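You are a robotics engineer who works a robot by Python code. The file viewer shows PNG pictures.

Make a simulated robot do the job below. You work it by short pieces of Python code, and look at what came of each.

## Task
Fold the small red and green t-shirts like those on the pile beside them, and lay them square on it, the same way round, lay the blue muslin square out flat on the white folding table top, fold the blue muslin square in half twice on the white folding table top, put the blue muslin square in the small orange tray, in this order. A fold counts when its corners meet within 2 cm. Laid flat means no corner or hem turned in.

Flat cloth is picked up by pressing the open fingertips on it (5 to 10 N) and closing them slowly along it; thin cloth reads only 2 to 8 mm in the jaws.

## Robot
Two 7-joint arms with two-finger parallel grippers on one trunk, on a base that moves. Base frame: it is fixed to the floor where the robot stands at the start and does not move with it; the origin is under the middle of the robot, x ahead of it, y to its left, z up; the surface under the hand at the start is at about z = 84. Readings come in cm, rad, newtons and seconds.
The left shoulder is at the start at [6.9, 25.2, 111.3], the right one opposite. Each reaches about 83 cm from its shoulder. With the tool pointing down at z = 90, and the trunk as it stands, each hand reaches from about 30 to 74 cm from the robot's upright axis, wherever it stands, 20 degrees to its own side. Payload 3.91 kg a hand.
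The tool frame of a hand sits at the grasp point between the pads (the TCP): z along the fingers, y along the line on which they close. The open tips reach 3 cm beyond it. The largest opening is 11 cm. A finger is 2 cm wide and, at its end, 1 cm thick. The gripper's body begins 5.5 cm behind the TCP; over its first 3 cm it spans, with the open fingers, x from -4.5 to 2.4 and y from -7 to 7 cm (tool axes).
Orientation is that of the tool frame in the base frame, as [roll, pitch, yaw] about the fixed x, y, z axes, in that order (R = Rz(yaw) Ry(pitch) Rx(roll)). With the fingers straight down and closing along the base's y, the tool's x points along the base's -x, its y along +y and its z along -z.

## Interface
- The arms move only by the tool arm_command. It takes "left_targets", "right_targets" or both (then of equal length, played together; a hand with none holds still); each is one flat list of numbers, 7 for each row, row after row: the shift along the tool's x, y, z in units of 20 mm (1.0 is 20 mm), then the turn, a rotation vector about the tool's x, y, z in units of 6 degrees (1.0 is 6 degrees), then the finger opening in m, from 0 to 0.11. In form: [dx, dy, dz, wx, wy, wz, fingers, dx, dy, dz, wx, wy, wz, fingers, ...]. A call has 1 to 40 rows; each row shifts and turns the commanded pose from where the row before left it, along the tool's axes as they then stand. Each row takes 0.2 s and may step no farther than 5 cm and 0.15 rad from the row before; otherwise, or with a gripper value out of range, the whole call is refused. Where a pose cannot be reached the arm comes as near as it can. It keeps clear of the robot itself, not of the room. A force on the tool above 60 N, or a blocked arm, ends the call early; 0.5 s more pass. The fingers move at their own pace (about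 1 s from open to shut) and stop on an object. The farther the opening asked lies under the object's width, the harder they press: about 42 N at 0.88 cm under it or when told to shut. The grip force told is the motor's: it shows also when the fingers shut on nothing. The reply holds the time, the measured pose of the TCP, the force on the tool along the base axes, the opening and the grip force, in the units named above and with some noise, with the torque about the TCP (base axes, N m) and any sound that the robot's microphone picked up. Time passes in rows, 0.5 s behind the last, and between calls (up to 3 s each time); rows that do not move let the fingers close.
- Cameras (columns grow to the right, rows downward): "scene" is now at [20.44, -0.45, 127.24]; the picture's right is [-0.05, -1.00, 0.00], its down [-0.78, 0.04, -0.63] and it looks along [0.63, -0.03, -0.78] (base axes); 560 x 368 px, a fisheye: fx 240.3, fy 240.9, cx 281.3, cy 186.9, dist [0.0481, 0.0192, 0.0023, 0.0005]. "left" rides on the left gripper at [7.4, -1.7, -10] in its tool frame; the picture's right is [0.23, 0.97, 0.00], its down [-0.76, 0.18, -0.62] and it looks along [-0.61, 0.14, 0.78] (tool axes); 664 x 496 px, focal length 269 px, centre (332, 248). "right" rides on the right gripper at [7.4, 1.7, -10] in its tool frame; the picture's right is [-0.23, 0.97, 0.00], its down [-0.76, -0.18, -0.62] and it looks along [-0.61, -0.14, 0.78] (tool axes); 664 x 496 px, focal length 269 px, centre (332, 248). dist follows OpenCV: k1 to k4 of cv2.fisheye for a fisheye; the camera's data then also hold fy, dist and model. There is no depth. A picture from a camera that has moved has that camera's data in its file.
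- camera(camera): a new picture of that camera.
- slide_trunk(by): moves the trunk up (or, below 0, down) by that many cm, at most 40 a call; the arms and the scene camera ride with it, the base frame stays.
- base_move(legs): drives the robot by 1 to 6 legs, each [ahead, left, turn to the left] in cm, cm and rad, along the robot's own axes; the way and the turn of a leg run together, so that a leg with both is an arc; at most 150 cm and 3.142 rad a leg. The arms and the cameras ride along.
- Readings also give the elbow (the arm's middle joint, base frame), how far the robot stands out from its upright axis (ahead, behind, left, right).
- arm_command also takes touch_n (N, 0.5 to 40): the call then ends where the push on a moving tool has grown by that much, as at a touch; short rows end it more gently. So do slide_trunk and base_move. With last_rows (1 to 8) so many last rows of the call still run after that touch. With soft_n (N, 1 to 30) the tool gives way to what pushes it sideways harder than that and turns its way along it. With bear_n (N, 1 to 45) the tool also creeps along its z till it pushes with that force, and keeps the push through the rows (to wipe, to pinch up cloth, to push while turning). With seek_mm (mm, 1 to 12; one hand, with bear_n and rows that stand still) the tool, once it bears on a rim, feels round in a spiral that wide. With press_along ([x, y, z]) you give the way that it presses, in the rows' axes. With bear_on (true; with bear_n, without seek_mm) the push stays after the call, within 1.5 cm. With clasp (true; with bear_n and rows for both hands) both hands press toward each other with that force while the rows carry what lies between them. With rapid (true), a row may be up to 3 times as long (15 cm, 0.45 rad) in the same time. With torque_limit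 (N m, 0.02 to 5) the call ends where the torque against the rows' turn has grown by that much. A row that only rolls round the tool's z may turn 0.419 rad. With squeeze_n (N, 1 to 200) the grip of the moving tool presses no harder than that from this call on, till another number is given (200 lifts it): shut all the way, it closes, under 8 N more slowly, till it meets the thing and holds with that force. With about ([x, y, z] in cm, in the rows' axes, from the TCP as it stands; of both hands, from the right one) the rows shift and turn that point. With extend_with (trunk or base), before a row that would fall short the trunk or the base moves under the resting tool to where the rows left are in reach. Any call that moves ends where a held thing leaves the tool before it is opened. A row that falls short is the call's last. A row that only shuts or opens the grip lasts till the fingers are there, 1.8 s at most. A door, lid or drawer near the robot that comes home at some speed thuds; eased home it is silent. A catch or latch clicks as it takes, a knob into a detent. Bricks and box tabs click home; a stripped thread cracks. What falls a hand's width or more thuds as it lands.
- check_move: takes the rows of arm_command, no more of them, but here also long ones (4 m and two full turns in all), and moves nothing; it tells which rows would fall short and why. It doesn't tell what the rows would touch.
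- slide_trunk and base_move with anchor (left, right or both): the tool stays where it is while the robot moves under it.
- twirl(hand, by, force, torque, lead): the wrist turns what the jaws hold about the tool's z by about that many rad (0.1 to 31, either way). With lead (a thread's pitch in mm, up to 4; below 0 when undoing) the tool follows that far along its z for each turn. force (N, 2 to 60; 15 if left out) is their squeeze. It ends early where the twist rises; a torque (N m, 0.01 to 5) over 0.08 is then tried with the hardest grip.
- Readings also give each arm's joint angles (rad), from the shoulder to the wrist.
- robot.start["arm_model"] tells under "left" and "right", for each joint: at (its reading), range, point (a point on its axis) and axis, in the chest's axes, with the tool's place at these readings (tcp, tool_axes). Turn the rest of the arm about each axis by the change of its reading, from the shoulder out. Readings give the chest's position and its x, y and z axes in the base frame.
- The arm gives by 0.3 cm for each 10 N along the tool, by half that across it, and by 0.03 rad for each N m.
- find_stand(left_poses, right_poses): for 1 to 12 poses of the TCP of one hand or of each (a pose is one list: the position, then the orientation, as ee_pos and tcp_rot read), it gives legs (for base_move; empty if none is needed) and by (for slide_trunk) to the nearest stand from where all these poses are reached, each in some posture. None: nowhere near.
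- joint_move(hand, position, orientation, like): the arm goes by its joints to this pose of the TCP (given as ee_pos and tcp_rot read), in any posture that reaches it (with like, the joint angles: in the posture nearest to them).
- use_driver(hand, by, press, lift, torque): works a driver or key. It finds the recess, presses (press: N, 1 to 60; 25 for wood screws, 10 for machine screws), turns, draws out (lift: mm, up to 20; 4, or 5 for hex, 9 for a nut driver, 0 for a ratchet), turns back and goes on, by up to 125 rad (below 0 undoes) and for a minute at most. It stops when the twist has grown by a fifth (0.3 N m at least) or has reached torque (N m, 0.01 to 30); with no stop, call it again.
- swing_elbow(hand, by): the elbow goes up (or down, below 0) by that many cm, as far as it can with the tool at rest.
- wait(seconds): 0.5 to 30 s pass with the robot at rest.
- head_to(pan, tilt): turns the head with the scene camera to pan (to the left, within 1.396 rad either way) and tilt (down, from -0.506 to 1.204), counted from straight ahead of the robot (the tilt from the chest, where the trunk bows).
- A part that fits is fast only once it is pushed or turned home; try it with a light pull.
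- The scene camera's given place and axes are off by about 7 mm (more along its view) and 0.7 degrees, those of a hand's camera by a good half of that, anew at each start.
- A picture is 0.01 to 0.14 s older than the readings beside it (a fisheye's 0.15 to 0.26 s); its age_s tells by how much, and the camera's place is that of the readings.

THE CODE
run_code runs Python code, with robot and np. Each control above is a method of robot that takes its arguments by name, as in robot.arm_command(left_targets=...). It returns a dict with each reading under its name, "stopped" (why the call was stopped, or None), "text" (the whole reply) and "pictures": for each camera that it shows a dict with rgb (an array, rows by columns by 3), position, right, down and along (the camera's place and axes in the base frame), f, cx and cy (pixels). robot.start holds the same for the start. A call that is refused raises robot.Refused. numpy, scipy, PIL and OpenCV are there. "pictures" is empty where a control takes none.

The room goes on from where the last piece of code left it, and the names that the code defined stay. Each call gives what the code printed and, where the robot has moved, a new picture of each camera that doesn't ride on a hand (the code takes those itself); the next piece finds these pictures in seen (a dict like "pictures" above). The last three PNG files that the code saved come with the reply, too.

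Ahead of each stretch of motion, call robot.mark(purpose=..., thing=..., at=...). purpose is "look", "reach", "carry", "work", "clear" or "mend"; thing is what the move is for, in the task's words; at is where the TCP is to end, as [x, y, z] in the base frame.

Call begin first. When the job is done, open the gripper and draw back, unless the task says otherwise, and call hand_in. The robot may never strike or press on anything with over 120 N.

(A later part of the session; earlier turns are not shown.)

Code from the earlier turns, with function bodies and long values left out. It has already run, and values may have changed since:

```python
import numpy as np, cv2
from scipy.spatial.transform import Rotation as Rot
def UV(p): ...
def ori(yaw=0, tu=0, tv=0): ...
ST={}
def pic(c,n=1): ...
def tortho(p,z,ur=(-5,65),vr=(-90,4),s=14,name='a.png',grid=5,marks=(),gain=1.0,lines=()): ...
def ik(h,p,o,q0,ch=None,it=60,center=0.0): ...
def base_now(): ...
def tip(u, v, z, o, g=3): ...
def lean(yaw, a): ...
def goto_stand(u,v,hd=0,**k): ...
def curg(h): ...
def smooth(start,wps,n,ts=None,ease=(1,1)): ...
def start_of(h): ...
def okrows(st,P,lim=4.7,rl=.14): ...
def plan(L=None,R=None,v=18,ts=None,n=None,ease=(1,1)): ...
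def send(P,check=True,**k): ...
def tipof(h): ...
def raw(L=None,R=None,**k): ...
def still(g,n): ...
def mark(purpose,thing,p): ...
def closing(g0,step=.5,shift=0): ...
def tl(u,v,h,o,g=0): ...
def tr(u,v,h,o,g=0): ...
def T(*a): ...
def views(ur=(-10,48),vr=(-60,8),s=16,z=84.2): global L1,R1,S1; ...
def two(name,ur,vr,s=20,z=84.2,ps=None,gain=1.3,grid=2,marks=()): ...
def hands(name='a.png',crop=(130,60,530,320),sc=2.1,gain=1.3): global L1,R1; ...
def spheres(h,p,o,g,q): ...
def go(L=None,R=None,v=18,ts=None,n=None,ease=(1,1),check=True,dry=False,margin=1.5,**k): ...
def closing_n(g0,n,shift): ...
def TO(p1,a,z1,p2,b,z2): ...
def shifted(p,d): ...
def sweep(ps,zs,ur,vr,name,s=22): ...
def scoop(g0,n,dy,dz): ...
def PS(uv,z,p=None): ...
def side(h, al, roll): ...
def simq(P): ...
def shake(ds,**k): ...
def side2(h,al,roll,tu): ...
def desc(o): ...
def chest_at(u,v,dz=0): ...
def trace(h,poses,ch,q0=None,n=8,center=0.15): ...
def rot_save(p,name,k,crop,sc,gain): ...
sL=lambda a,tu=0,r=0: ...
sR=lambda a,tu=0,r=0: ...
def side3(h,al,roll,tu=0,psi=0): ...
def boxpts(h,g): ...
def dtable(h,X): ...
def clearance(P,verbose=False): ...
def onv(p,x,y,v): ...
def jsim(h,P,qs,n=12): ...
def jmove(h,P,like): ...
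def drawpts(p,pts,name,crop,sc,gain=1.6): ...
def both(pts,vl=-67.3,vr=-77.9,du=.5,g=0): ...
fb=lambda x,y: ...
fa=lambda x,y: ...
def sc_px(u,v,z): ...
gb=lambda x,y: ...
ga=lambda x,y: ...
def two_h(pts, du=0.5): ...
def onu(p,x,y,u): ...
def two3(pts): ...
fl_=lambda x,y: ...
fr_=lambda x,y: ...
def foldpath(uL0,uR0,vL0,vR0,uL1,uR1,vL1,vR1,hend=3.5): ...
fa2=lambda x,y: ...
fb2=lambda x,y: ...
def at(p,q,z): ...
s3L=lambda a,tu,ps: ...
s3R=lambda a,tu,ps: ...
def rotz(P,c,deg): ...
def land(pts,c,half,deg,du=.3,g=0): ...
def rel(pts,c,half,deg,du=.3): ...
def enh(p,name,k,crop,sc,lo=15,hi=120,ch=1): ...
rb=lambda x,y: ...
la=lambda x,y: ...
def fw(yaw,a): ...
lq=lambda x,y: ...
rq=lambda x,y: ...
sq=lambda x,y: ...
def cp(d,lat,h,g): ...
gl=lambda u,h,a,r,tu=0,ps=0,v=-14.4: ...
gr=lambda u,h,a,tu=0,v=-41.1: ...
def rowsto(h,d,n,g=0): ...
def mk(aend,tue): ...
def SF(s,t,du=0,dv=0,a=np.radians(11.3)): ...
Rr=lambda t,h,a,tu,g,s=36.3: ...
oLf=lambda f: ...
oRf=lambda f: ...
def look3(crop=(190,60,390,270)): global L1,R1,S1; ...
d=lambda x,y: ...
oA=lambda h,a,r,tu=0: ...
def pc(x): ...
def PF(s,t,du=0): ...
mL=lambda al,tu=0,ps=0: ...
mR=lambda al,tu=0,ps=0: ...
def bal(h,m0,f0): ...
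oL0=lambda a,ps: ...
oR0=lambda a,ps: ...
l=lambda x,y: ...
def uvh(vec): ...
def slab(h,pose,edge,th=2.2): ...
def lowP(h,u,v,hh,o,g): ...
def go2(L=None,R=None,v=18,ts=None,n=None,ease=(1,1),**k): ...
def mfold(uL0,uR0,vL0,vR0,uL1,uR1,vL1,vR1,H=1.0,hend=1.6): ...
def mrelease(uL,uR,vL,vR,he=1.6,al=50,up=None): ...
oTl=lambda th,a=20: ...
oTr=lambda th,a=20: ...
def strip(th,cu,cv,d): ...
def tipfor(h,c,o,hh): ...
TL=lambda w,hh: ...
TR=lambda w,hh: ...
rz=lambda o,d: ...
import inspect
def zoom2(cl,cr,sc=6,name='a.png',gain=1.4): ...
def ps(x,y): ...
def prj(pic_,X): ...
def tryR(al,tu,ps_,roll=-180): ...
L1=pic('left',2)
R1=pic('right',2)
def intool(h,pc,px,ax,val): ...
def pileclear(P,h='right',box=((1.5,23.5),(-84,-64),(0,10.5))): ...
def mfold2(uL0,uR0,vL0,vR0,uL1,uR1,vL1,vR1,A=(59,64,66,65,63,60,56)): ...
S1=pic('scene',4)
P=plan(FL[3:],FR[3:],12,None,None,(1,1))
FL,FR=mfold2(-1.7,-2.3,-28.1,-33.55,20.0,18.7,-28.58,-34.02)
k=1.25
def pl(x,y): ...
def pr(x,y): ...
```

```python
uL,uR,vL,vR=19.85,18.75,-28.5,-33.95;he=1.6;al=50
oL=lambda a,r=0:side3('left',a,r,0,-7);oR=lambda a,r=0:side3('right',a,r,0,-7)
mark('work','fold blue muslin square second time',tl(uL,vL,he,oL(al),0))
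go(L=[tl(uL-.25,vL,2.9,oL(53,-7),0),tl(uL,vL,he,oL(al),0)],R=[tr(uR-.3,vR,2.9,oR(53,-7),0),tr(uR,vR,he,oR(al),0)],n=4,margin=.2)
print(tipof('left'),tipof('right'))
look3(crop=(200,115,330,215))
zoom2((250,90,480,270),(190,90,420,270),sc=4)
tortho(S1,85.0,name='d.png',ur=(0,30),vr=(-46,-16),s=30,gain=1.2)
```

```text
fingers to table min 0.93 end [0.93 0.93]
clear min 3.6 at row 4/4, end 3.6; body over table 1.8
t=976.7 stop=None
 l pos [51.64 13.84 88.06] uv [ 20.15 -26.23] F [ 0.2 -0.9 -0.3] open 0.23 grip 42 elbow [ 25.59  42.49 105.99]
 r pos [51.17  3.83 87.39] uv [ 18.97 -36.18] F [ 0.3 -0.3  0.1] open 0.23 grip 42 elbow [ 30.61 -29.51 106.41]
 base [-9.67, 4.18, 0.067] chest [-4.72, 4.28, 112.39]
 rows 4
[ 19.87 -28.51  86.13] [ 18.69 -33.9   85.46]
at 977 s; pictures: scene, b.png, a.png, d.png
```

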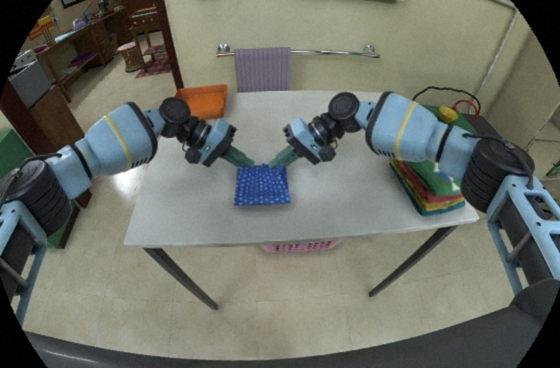

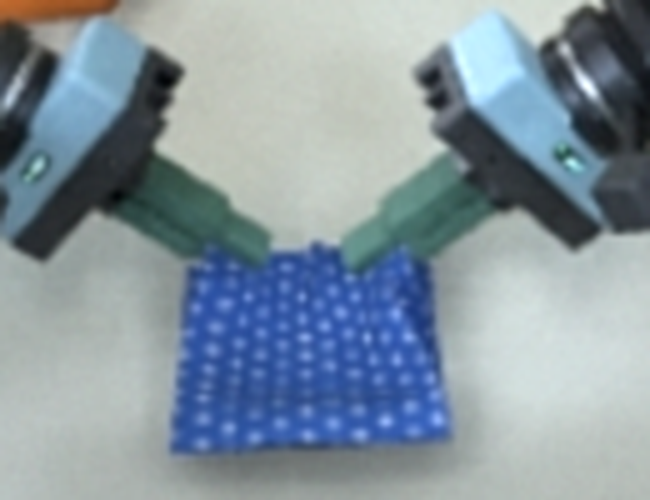

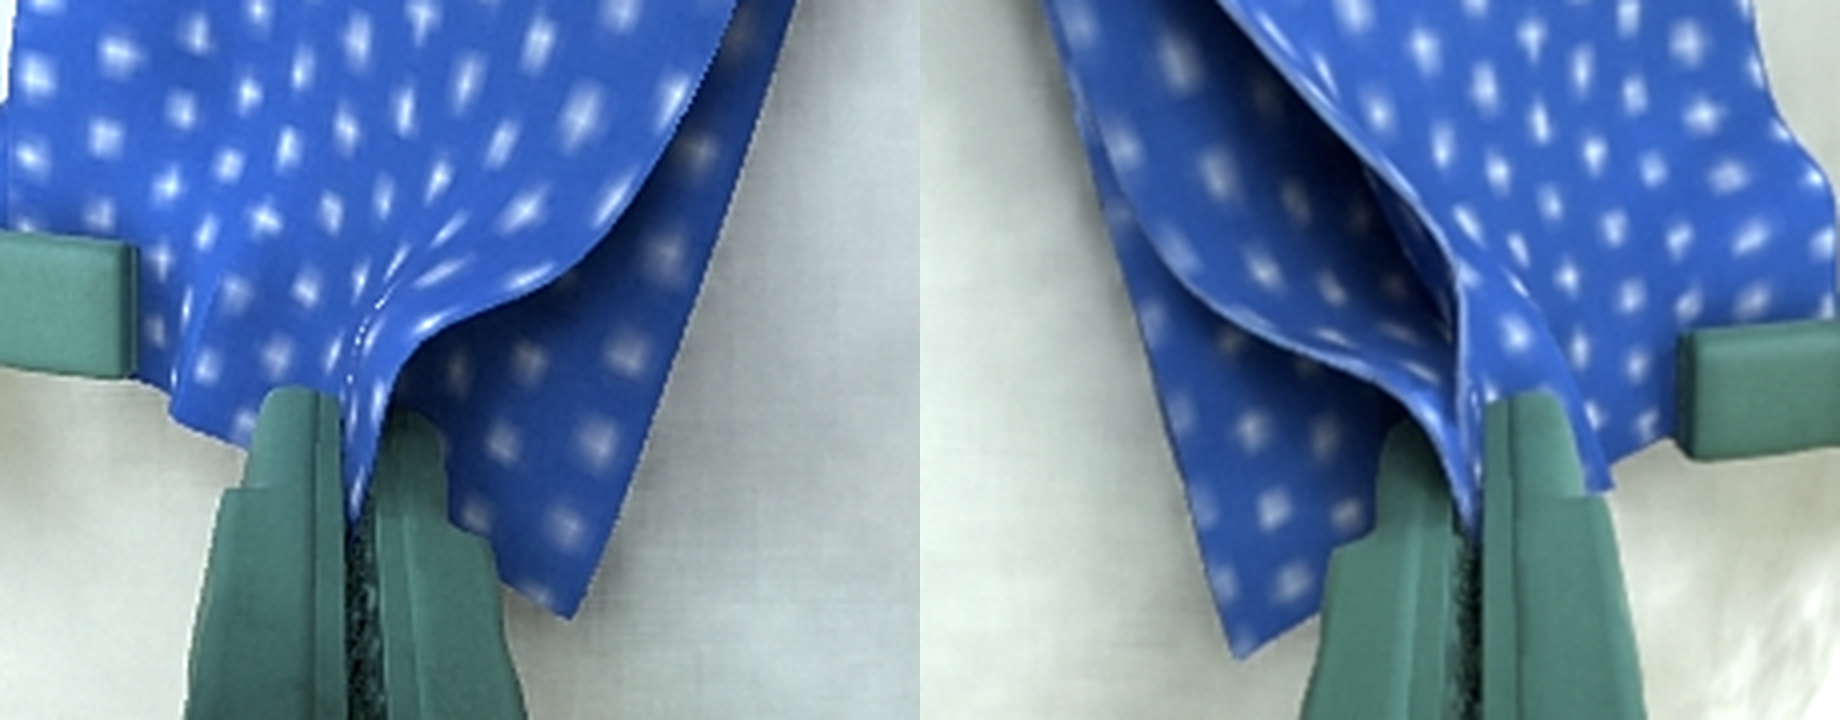

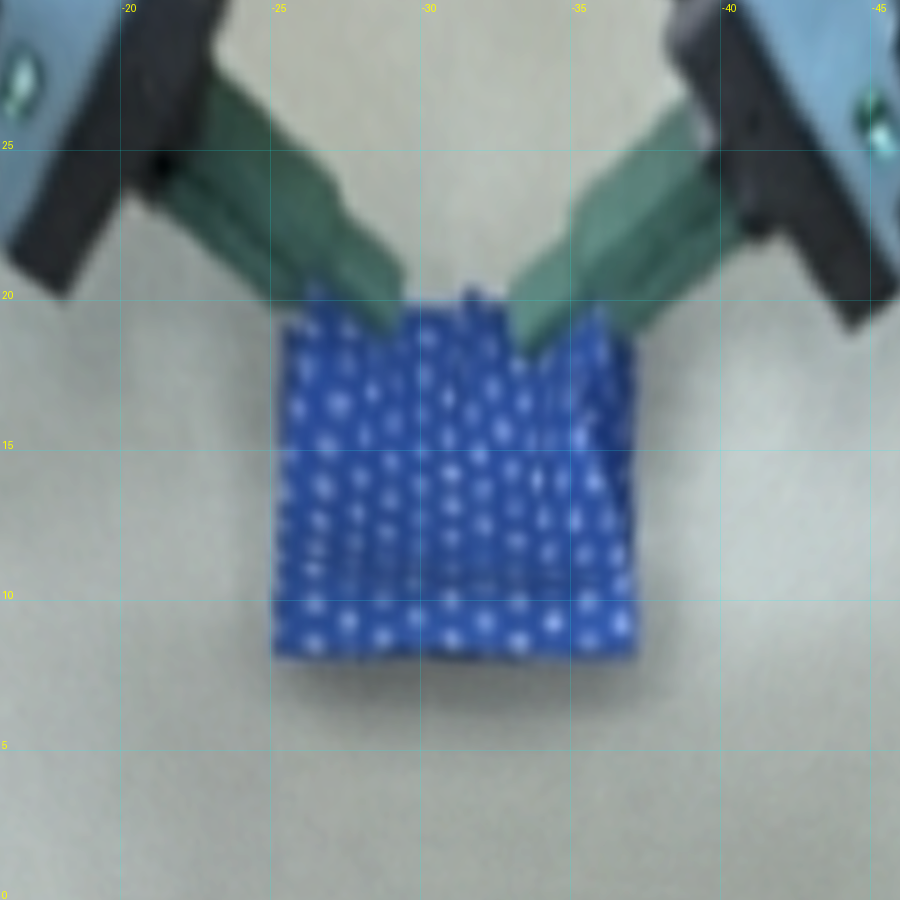

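```python
g=1.6;dv=g/2*np.cos(np.radians(al));dh=g/2*np.sin(np.radians(al))
Lp=[tl(uL,vL-dv+.25,he+dh,oL(al),g),tl(uL+.3,vL-dv+1.8,he+dh-.15,oL(al-2),g),tl(uL+.9,vL-dv+4.2,he+dh-.1,oL(al-4),g),tl(uL+.8,vL+5.0,5.5,oL(al-10),1.4)]
Rp=[tr(uR,vR+dv-.25,he+dh,oR(al),g),tr(uR+.3,vR+dv-1.8,he+dh-.15,oR(al-2),g),tr(uR+.9,vR+dv-4.2,he+dh-.1,oR(al-4),g),tr(uR+.8,vR-5.0,5.5,oR(al-10),1.4)]
mark('clear','blue muslin square',Lp[-1])
go(Lp[:1],Rp[:1],n=3,margin=.2)
go(Lp[1:],Rp[1:],n=8,margin=.2)
look3(crop=(200,115,330,215))
tortho(S1,84.5,name='d.png',ur=(0,30),vr=(-46,-16),s=30,gain=1.2)
```

```text
fingers to table min 0.93 end [0.93 0.93]
clear min 2.1 at row 3/3, end 2.1; body over table 2.0
t=977.7 stop=None
 l pos [51.66 13.53 88.64] uv [ 20.15 -26.54] F [ 0.3 -0.6 -0.5] open 1.62 grip 0 elbow [ 25.59  42.5  106.19]
 r pos [51.23  4.05 87.92] uv [ 19.05 -35.96] F [ 0.  -0.6 -0.3] open 1.62 grip 0 elbow [ 30.71 -29.41 106.61]
 base [-9.67, 4.18, 0.067] chest [-4.72, 4.26, 112.39]
 rows 3
fingers to table min 0.83 end [4.51 4.51]
clear min 2.9 at row 1/8, end 12.1; body over table 2.5
t=979.8 stop=None
 l pos [52.05 18.55 92.37] uv [ 20.89 -21.56] F [ 0.5 -0.5 -0.5] open 1.32 grip 0 elbow [ 25.19  44.31 110.99]
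 r pos [52.37 -0.82 91.63] uv [ 19.84 -40.9 ] F [ 0.7 -0.6 -0.2] open 1.32 grip 0 elbow [ 30.5  -31.19 110.99]
 base [-9.67, 4.18, 0.067] chest [-4.71, 4.26, 112.41]
 rows 8
at 980 s; pictures: scene, a.png, b.png, d.png
```

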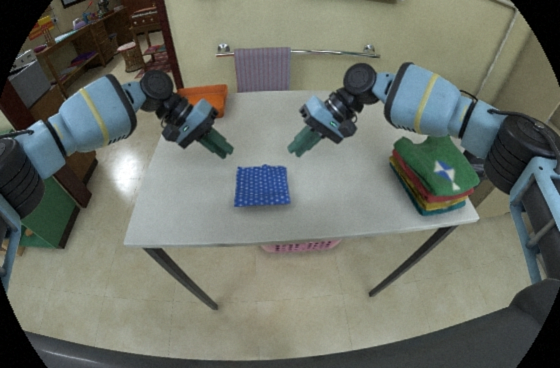

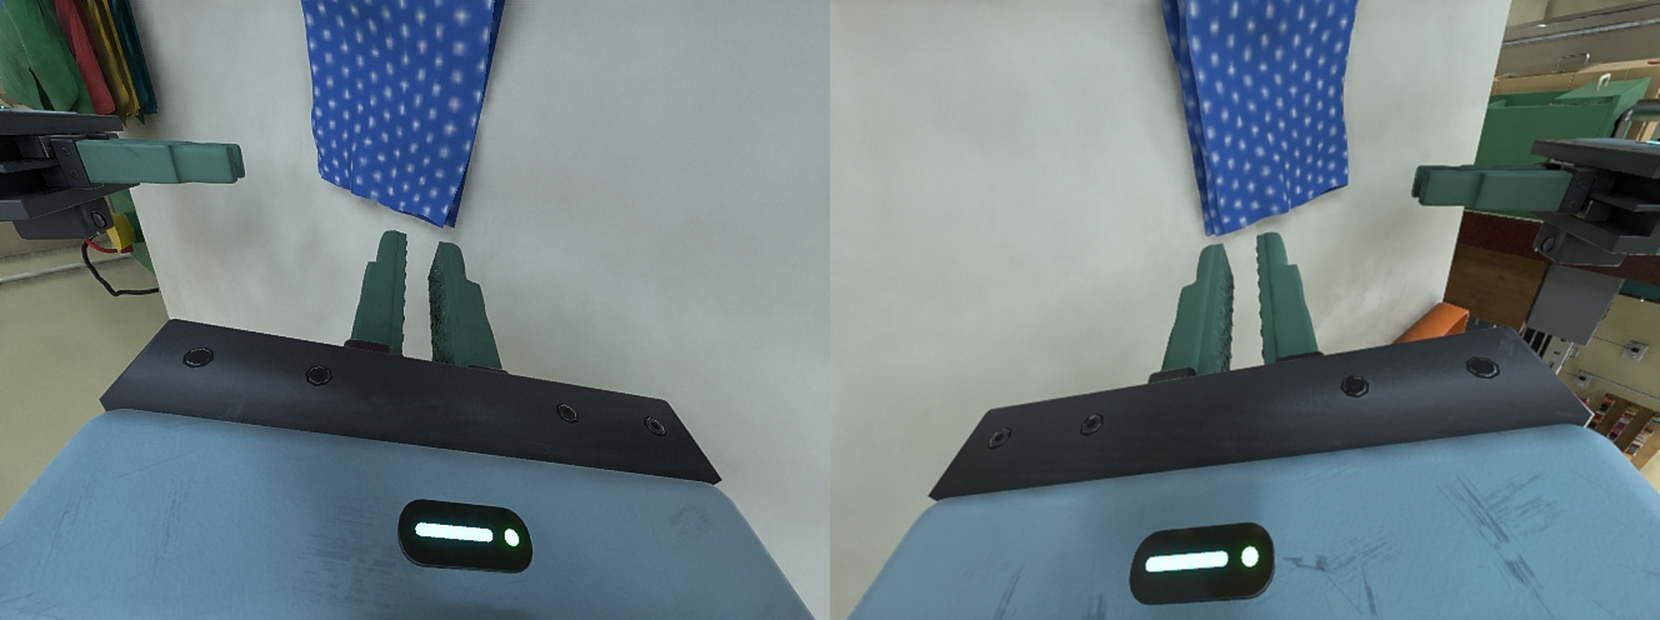

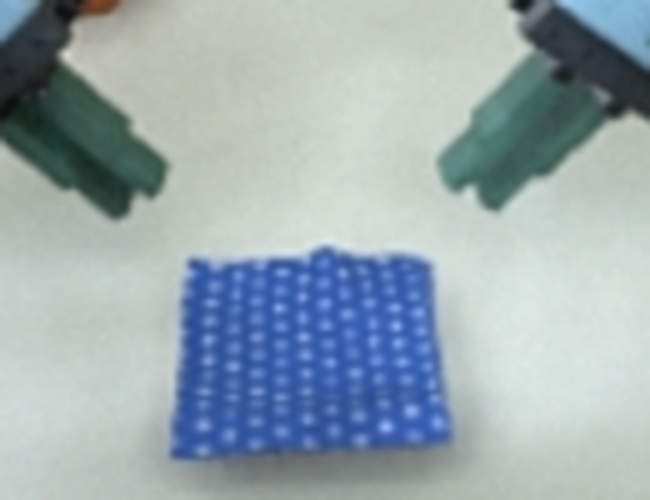

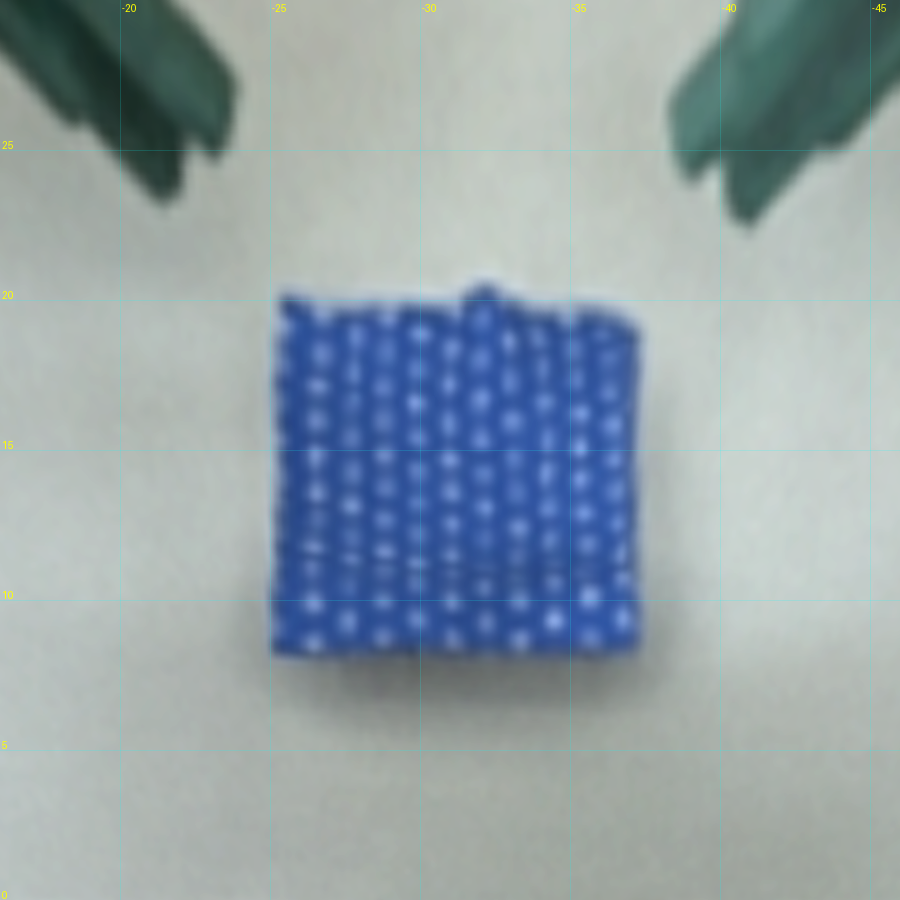

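```python
L1=pic('left',3);R1=pic('right',3)
zoom2((300,130,400,200),(280,130,380,200),sc=9)
S1=pic('scene',6);rot_save(S1,'b.png',0,(155,75,245,130),12,1.1)
```

```text
at 980 s; pictures: a.png, b.png
```

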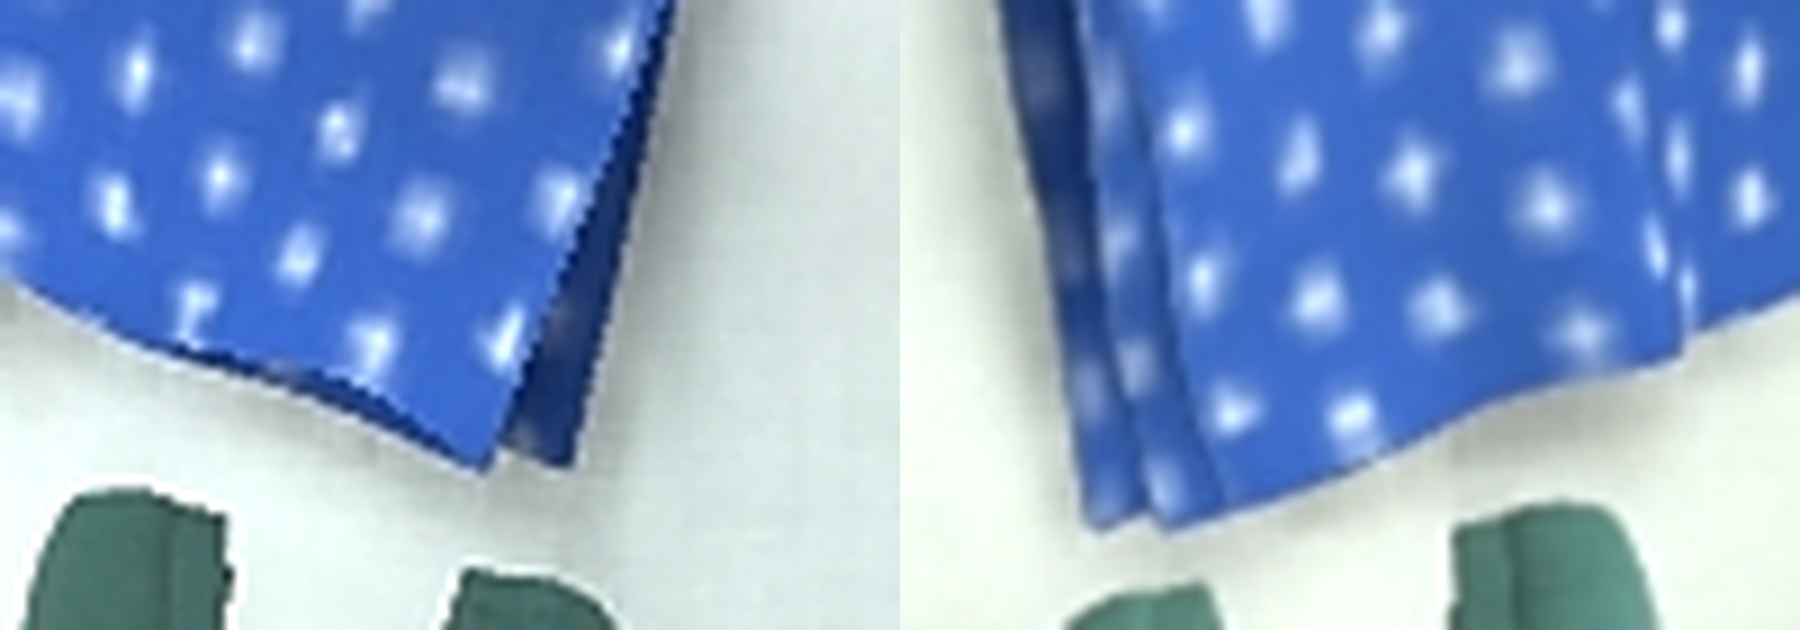

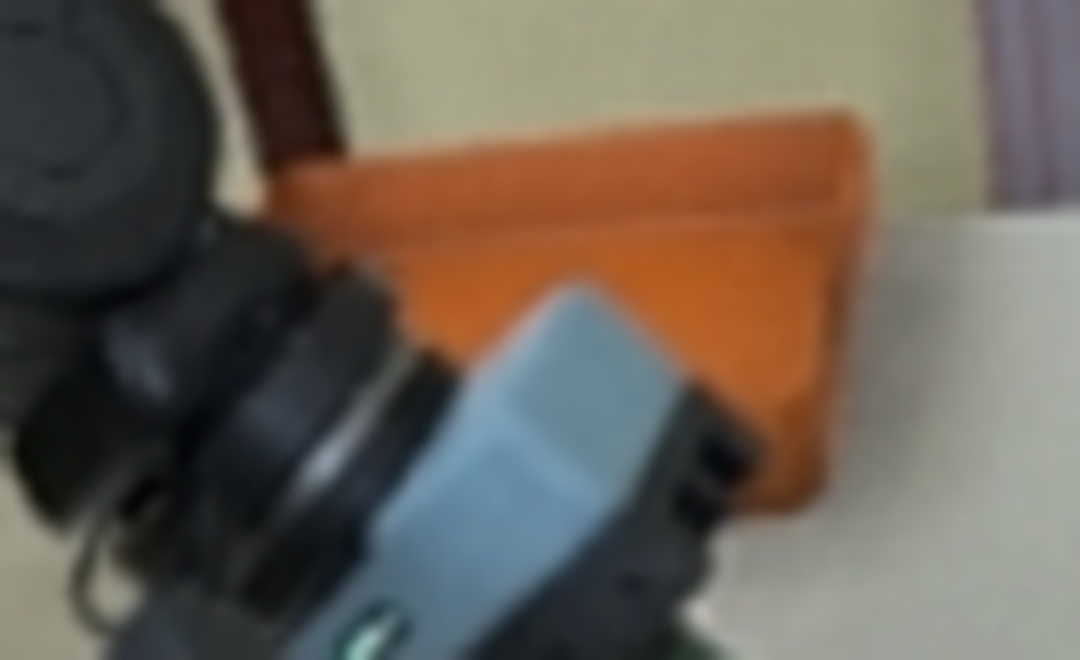

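```python
def pl(x,y): return (300+x/9,130+y/9)
def pr(x,y): return (280+(x-900)/9,130+y/9)
print('L low',at(L1,pl(572,468),84.5),'L up',at(L1,pl(487,472),85.1))
print('R',at(R1,pr(1095,530),83.9),at(R1,pr(1165,533),84.2),at(R1,pr(1228,513),84.5))
print(robot.start['arm_model']['left'] if False else '', ST['trunk travel left (down, up)'],ST['stands out'],ST['left_joint angles'],ST["left joints allow a turn about the tool's z of"])
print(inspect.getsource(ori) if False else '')
print(desc(ori(0,0,0)),desc(ori(90,0,0)),desc(ori(0,30,0)),desc(ori(0,0,30)),desc(ori(90,30,0)))
```

```text
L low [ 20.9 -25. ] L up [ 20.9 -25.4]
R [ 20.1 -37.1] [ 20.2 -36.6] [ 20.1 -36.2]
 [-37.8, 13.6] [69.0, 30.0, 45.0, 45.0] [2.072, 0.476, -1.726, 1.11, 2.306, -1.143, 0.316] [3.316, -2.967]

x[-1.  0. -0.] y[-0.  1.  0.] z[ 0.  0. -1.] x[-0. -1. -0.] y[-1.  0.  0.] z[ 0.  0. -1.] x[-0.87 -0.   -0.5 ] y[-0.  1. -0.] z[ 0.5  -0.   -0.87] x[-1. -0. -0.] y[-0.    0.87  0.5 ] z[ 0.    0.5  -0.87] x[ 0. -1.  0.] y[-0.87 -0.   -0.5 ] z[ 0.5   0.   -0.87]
at 980 s; pictures: none, as the robot has not moved
```

```python
def euler(o): return [float(x) for x in o.as_euler('xyz')]
q0=np.array(ST['left_joint angles'])
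print([ (j['range']) for j in robot.start['arm_model']['left']['joints']] if 'joints' in robot.start['arm_model']['left'] else robot.start['arm_model']['left'])
for yaw in(-90,90):
  for al_ in(50,60,70):
    for v_ in(-31.2,-26):
        for u_ in (-4.5,-.6):
            p,o,g=tl(u_,v_,0,ori(yaw,al_,0),5)
            r=robot.find_stand(left_poses=[[*map(float,p),*euler(o)]])
            print(yaw,al_,v_,u_,{k:r[k] for k in r if k in('legs','by')} if r else r)
```

```text
{'at': [0.22323, 2.3932, 0.90443, 2.30698, 2.44608, -1.35455, 1.12818], 'range': [[-1.15192, 2.96706], [-0.40143, 2.56563], [-2.56563, 2.56563], [0.03491, 2.51327], [-2.86234, 2.86234], [-2.00713, 2.00713], [-3.00197, 3.00197]], 'point': [[2.0, 18.2, 0.0], [2.0, 25.2, 0.0], [0.38, 31.99, 7.13], [-1.95, 46.12, 25.76], [3.27, 37.79, 28.75], [13.04, 19.32, 28.92], [15.71, 19.36, 24.11]], 'axis': [[0.0, -1.0, 0.0], [0.9752, 0.0, 0.2214], [0.1622, -0.6805, -0.7145], [0.8597, 0.4529, -0.2362], [-0.4679, 0.8838, -0.0082], [-0.7914, -0.4231, -0.4413], [-0.4847, -0.0058, 0.8747]], 'slides': [False, False, False, False, False, False, False], 'tcp': [22.25, 19.43, 12.3], 'tool_axes': [[-0.8747, 0.0057, -0.4847], [0.0022, 1.0, 0.0078], [0.4847, 0.0058, -0.8747]]}
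-90 50 -31.2 -4.5 {'legs': [], 'by': 0.0}
-90 50 -31.2 -0.6 {'legs': [], 'by': 0.0}
-90 50 -26 -4.5 {'legs': [], 'by': 0.0}
-90 50 -26 -0.6 {'legs': [], 'by': 0.0}
-90 60 -31.2 -4.5 {'legs': [], 'by': 0.0}
-90 60 -31.2 -0.6 {'legs': [], 'by': 0.0}
-90 60 -26 -4.5 {'legs': [], 'by': 0.0}
-90 60 -26 -0.6 {'legs': [], 'by': 0.0}
-90 70 -31.2 -4.5 {'legs': [], 'by': 0.0}
-90 70 -31.2 -0.6 {'legs': [], 'by': 0.0}
-90 70 -26 -4.5 {'legs': [], 'by': 0.0}
-90 70 -26 -0.6 {'legs': [], 'by': 0.0}
90 50 -31.2 -4.5 {'legs': [], 'by': 0.0}
90 50 -31.2 -0.6 {'legs': [], 'by': 0.0}
90 50 -26 -4.5 {'legs': [], 'by': 0.0}
90 50 -26 -0.6 {'legs': [], 'by': 0.0}
90 60 -31.2 -4.5 {'legs': [], 'by': 0.0}
90 60 -31.2 -0.6 {'legs': [], 'by': 0.0}
90 60 -26 -4.5 {'legs': [], 'by': 0.0}
90 60 -26 -0.6 {'legs': [], 'by': 0.0}
90 70 -31.2 -4.5 {'legs': [], 'by': 0.0}
90 70 -31.2 -0.6 {'legs': [], 'by': 0.0}
90 70 -26 -4.5 {'legs': [], 'by': 0.0}
90 70 -26 -0.6 {'legs': [], 'by': 0.0}
at 980 s; pictures: scene
```

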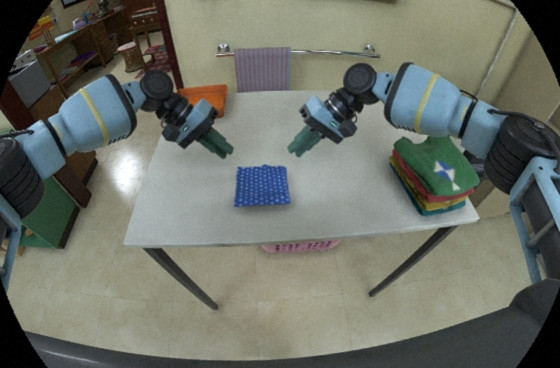

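```python
fo=lambda a,ps_=90: side3('left',a,0,0,ps_)
print(desc(fo(65)),desc(ori(90,65,0)))
Lw=[tl(12.5,-22.5,6.5,fo(45,17),2.2),tl(2.5,-25,5.8,fo(54,50),4),tl(-3.8,-29.5,3,fo(62,78),5.5),tl(-5.2,-31.2,.3,fo(65),6.5)]
for a,r,ps_,tu in[(20,-90,0,0),(20,-45,0,0),(22,-45,-15,0),(22,-30,-25,0),(25,0,-25,0),(22,-60,-30,0)]:
    oP=side3('right',a,r,tu,ps_)
    Rw=[tr(19.3,-37.5,5.8,Rot.from_rotvec((oP*oR(40).inv()).as_rotvec()*.3)*oR(40),.8),tr(18.8,-34,5.2,Rot.from_rotvec((oP*oR(40).inv()).as_rotvec()*.7)*oR(40),0),tr(18.4,-31.8,3.8,oP,0),tr(18.3,-31.2,2.4,oP,0)]
    P=plan(Lw+[tl(-5.2,-31.2,.3,fo(65),6.5),tl(-.4,-31.2,0,fo(65),6.5)],Rw+[tr(6.3,-31.2,.8,oP,0),tr(6.3,-31.2,.8,oP,0)],18,None,None,(1,1))
    cl,low=clearance(P);print((a,r,ps_),desc(oP),cl.min().round(1),cl.argmin(),len(cl),round(low,1),min(x[0] for x in pileclear(P)))
```

```text
x[-0. -1. -0.] y[-0.42  0.   -0.91] z[ 0.91 -0.   -0.42] x[-0. -1.  0.] y[-0.42 -0.   -0.91] z[ 0.91 -0.   -0.42]
fingers to table min 0.56 end [2.07 0.56]
(20, -90, 0) x[-0.   -0.94 -0.34] y[-1.  0.  0.] z[-0.    0.34 -0.94] 2.8 19 20 5.7 8.2
fingers to table min 0.42 end [2.07 0.42]
(20, -45, 0) x[-0.71 -0.66 -0.24] y[-0.71  0.66  0.24] z[ 0.    0.34 -0.94] 2.9 16 17 5.8 8.3
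fingers to table min 0.37 end [2.07 0.37]
(22, -45, -15) x[-0.51 -0.82 -0.26] y[-0.85  0.45  0.26] z[-0.1   0.36 -0.93] 3.2 16 17 5.8 8.2
fingers to table min 0.39 end [2.07 0.39]
(22, -30, -25) x[-0.59 -0.79 -0.19] y[-0.79  0.52  0.32] z[-0.16  0.34 -0.93] 3.4 16 17 5.8 8.2
fingers to table min 0.48 end [2.07 0.48]
(25, 0, -25) x[-0.91 -0.42  0.  ] y[-0.38  0.82  0.42] z[-0.18  0.38 -0.91] 3.8 16 17 5.6 8.4
fingers to table min 0.39 end [2.07 0.39]
(22, -60, -30) x[-0.03 -0.95 -0.32] y[-0.98 -0.03  0.19] z[-0.19  0.32 -0.93] 3.4 18 19 5.8 8.1
at 980 s; pictures: none, as the robot has not moved
```

```python
oP=side3('right',22,-30,0,-25)
mix=lambda f:Rot.from_rotvec((oP*oR(40).inv()).as_rotvec()*f)*oR(40)
Rw=[tr(19.3,-37.5,5.8,mix(.3),.8),tr(18.6,-34,5.2,mix(.7),0),tr(18.1,-31.8,3.8,oP,0),tr(17.9,-31.2,2.2,oP,0)]
mark('reach','blue muslin square',Rw[-1])
go(L=Lw,R=Rw,margin=.2)
print(tipof('left'),tipof('right'))
look3(crop=(180,110,380,310))
```

```text
fingers to table min 1.79 end [5.31 1.79]
clear min 12.1 at row 1/15, end 17.7; body over table 5.8
NOT SENT: left hand would fall short: row 10, 11, 12, 13, 14, 15 (row 10: joint 4 at its end (1 is at the shoulder); short by 2.7 cm and 0.14 rad; another posture of the arm reaches the last pose; with extend_with the robot looks for a place from which the rows are in reach)
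Traceback (most recent call last):
  File "code380", line 5, in <module>
    go(L=Lw,R=Rw,margin=.2)
    ~~^^^^^^^^^^^^^^^^^^^^^
Exception: reach
at 980 s; pictures: scene
```

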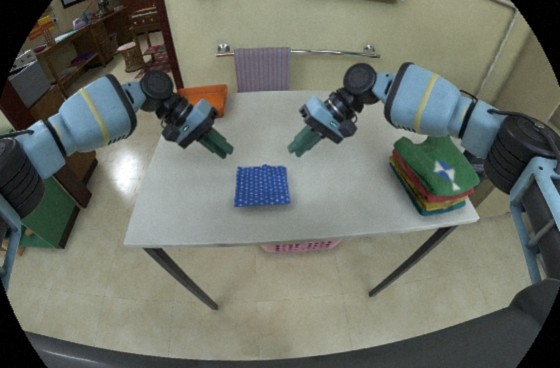

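```python
Lw=[tl(16,-23.2,7,fo(45,30),2.0),tl(8,-27.5,7,fo(54,70),3.6),tl(-2.3,-30.8,4.6,fo(62,88),5.4),tl(-5.0,-31.2,.3,fo(65),6.5)]
go(L=Lw,R=Rw,margin=.2,dry=True)
P=plan(Lw,Rw,18,None,None,(1,1))
q=np.array(ST['left_joint angles'])
for p,o,g in P['left']:
    q=ik('left',np.asarray(p),o,q,it=12)[0];print(np.round(q,2))
```

```text
fingers to table min 1.79 end [5.16 1.79]
clear min 9.2 at row 10/18, end 17.7; body over table 5.2
  every row is in reach
[ 2.08  0.51 -1.74  1.18  2.29 -1.09  0.38]
[ 2.1   0.57 -1.76  1.31  2.26 -0.96  0.51]
[ 2.15  0.64 -1.82  1.47  2.19 -0.81  0.71]
[ 2.22  0.69 -1.91  1.62  2.09 -0.65  0.95]
[ 2.32  0.71 -2.04  1.76  1.94 -0.48  1.25]
[ 2.5   0.67 -2.28  1.89  1.64 -0.28  1.74]
[ 2.46  0.7  -2.22  2.02  1.   -0.39  2.44]
[ 2.32  0.74 -2.04  2.12  0.74 -0.64  2.71]
[ 2.23  0.71 -1.95  2.22  0.58 -0.88  2.93]
[ 2.04  0.66 -1.77  2.28  0.49 -1.17  3.  ]
[ 1.81  0.58 -1.57  2.33  0.37 -1.47  3.  ]
[ 1.66  0.49 -1.5   2.38  0.24 -1.67  3.  ]
[ 1.55  0.38 -1.5   2.4   0.09 -1.86  3.  ]
[ 1.46  0.28 -1.53  2.4  -0.08 -2.01  3.  ]
[ 1.3   0.2  -1.53  2.38 -0.31 -2.01  2.9 ]
[ 1.11  0.17 -1.51  2.36 -0.55 -2.01  2.77]
[ 1.03  0.18 -1.54  2.32 -0.66 -2.01  2.78]
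[ 1.02  0.19 -1.57  2.3  -0.69 -2.    2.81]
at 980 s; pictures: scene
```

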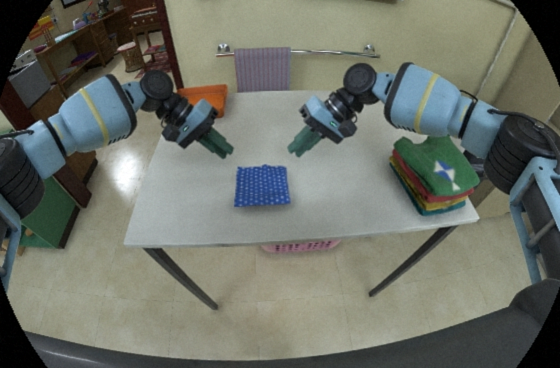

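```python
fo=lambda a,ps_=90,r=-180: side3('left',a,r,0,ps_)
Lw=[tl(16,-23.2,7.5,fo(42,25,-38),2.0),tl(8.5,-27,8,fo(47,60,-100),3.6),tl(-1.5,-30.6,5.2,fo(55,84,-160),5.2),tl(-4.2,-31.2,.3,fo(60),6.0)]
print(desc(Lw[-1][1]))
go(L=Lw,R=Rw,margin=.2,dry=True)
P=plan(Lw,Rw,18,None,None,(1,1))
q=np.array(ST['left_joint angles'])
for p,o,g in P['left']:
    q=ik('left',np.asarray(p),o,q,it=12)[0];print(np.round(q,2))
go(L=Lw+[lowP('left',-.6,-31.2,-3.4,fo(60),6),tl(-.3,-31.2,.6,fo(60),0),tl(3,-30,8,fo(55),0),tl(8,-26,15,fo(52),0)],R=Rw+[tr(6.3,-31.2,.8,oP,0),tr(6.3,-31.2,.8,oP,0),tr(9,-42,8,oP,0),tr(9,-48,12,oP,0)],margin=.2,dry=True,v=25)
```

```text
x[ 0.  1. -0.] y[0.5  0.   0.87] z[ 0.87 -0.   -0.5 ]
fingers to table min 1.79 end [4.24 1.79]
clear min 11.0 at row 8/19, end 16.9; body over table 7.5
  every row is in reach
[ 2.09  0.52 -1.74  1.21  2.27 -1.07  0.34]
[ 2.13  0.6  -1.77  1.39  2.18 -0.94  0.41]
[ 2.19  0.68 -1.83  1.6   2.04 -0.77  0.51]
[ 2.26  0.74 -1.92  1.77  1.84 -0.61  0.67]
[ 2.35  0.74 -2.01  1.89  1.62 -0.56  0.83]
[ 2.42  0.71 -2.08  1.99  1.35 -0.55  1.04]
[ 2.44  0.68 -2.1   2.08  1.1  -0.62  1.22]
[ 2.43  0.65 -2.09  2.16  0.9  -0.73  1.33]
[ 2.42  0.6  -2.08  2.24  0.74 -0.87  1.4 ]
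[ 2.43  0.54 -2.09  2.3   0.66 -0.99  1.42]
[ 2.46  0.46 -2.1   2.34  0.66 -1.1   1.4 ]
[ 2.48  0.36 -2.12  2.37  0.66 -1.22  1.39]
[ 2.49  0.25 -2.13  2.4   0.67 -1.33  1.39]
[ 2.5   0.13 -2.15  2.41  0.69 -1.44  1.38]
[ 2.49  0.01 -2.16  2.42  0.72 -1.54  1.36]
[ 2.49 -0.11 -2.18  2.41  0.76 -1.63  1.34]
[ 2.45 -0.23 -2.22  2.37  0.79 -1.7   1.32]
[ 2.41 -0.33 -2.27  2.33  0.81 -1.74  1.3 ]
[ 2.39 -0.37 -2.3   2.31  0.82 -1.76  1.29]
fingers to table min 0.40 end [14.31 11.59]
clear min 2.7 at row 16/28, end 14.7; body over table 6.1
  every row is in reach
at 980 s; pictures: scene
```

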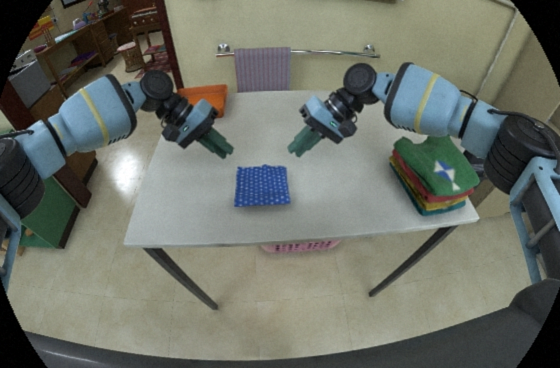

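```python
mark('reach','blue muslin square',Rw[-1])
go(L=Lw,R=Rw,margin=.2)
print(tipof('left'),tipof('right'),ST['left_joint angles'])
look3(crop=(180,110,380,310))
```

```text
fingers to table min 1.79 end [4.24 1.79]
clear min 11.0 at row 8/19, end 16.9; body over table 7.5
t=984.2 stop=None
 l pos [25.06  7.02 86.23] uv [ -6.85 -31.14] F [-0.4 -1.6 -1. ] open 6.03 grip 0 elbow [ 27.61  21.52 114.2 ]
 r pos [50.3   7.75 88.8 ] uv [ 18.38 -32.21] F [ 0.1 -0.7  0.2] open 0.00 grip 32 elbow [ 32.21 -20.11 111.31]
 base [-9.67, 4.18, 0.067] chest [-4.71, 4.28, 112.37]
 rows 19
[ -4.24 -31.14  84.74] [ 17.92 -31.19  86.01] [2.218, -0.241, -2.243, 2.309, 0.693, -1.916, 1.127]
at 984 s; pictures: scene, a.png, b.png
```

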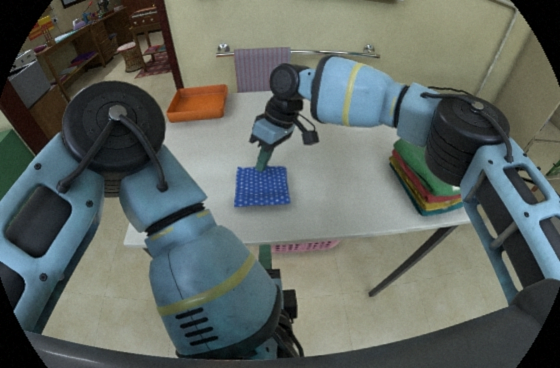

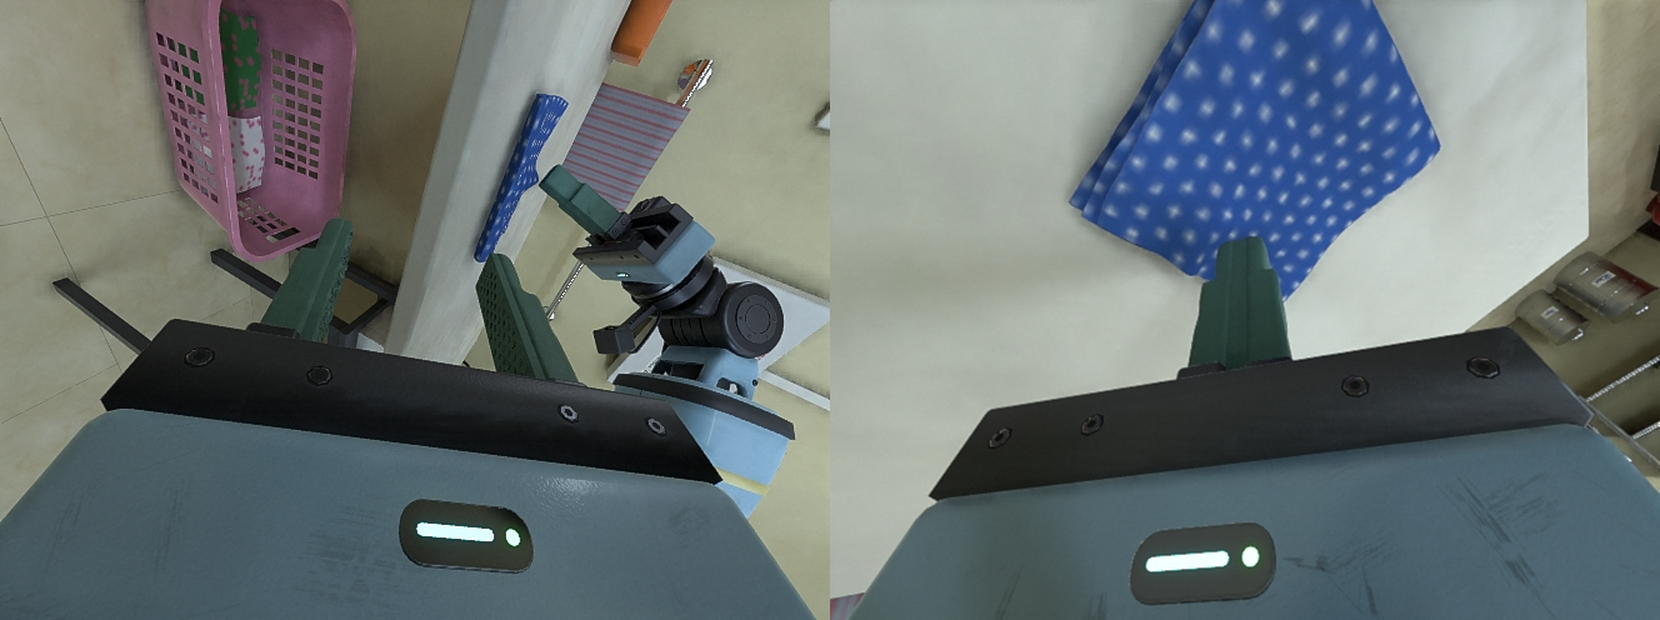

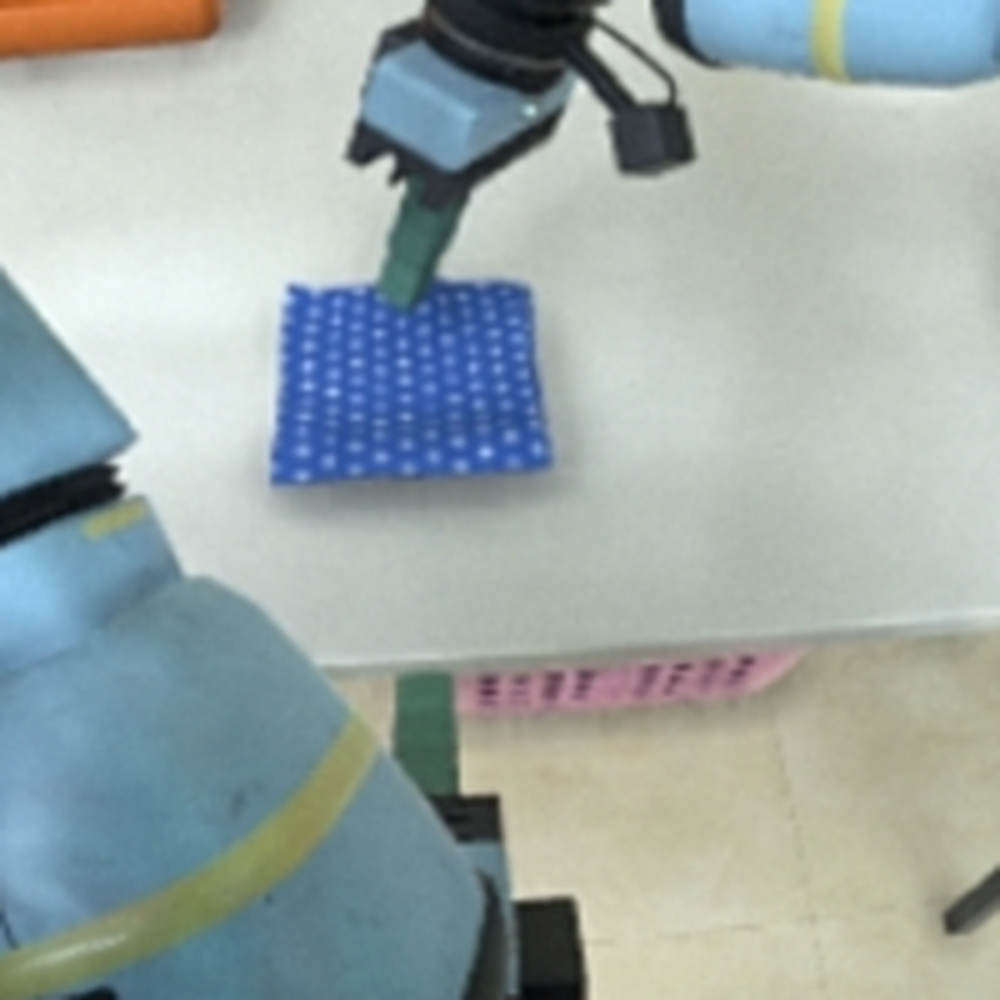

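```python
S_tray=pic('scene',6)
f0=np.array(ST['right_force'])
mark('work','slide blue muslin square to the table edge',tr(6.2,-30.3,.8,oP,0))
go(R=[tr(17.6,-30.4,1.5,oP,0),tr(17.5,-30.3,0.7,oP,0)],n=4,margin=.2,touch_n=3)
print(tipof('right'),np.array(ST['right_force'])-f0)
look3(crop=(180,110,380,310))
```

```text
fingers to table min 0.29 end [0.29]
clear min 16.0 at row 4/4, end 16.0; body over table 6.0
t=985.5 stop=None
 l pos [25.06  7.01 86.26] uv [ -6.85 -31.15] F [-0.2 -1.7 -1. ] open 6.03 grip 0 elbow [ 27.6   21.61 114.2 ]
 r pos [49.85  8.6  87.26] uv [ 17.99 -31.33] F [ 0.1 -0.7  1.3] open 0.00 grip 32 elbow [ 32.2  -19.41 110.29]
 base [-9.67, 4.18, 0.067] chest [-4.71, 4.26, 112.37]
 rows 4
[ 17.51 -30.31  84.48] [0.  0.  1.1]
at 986 s; pictures: scene, a.png, b.png
```

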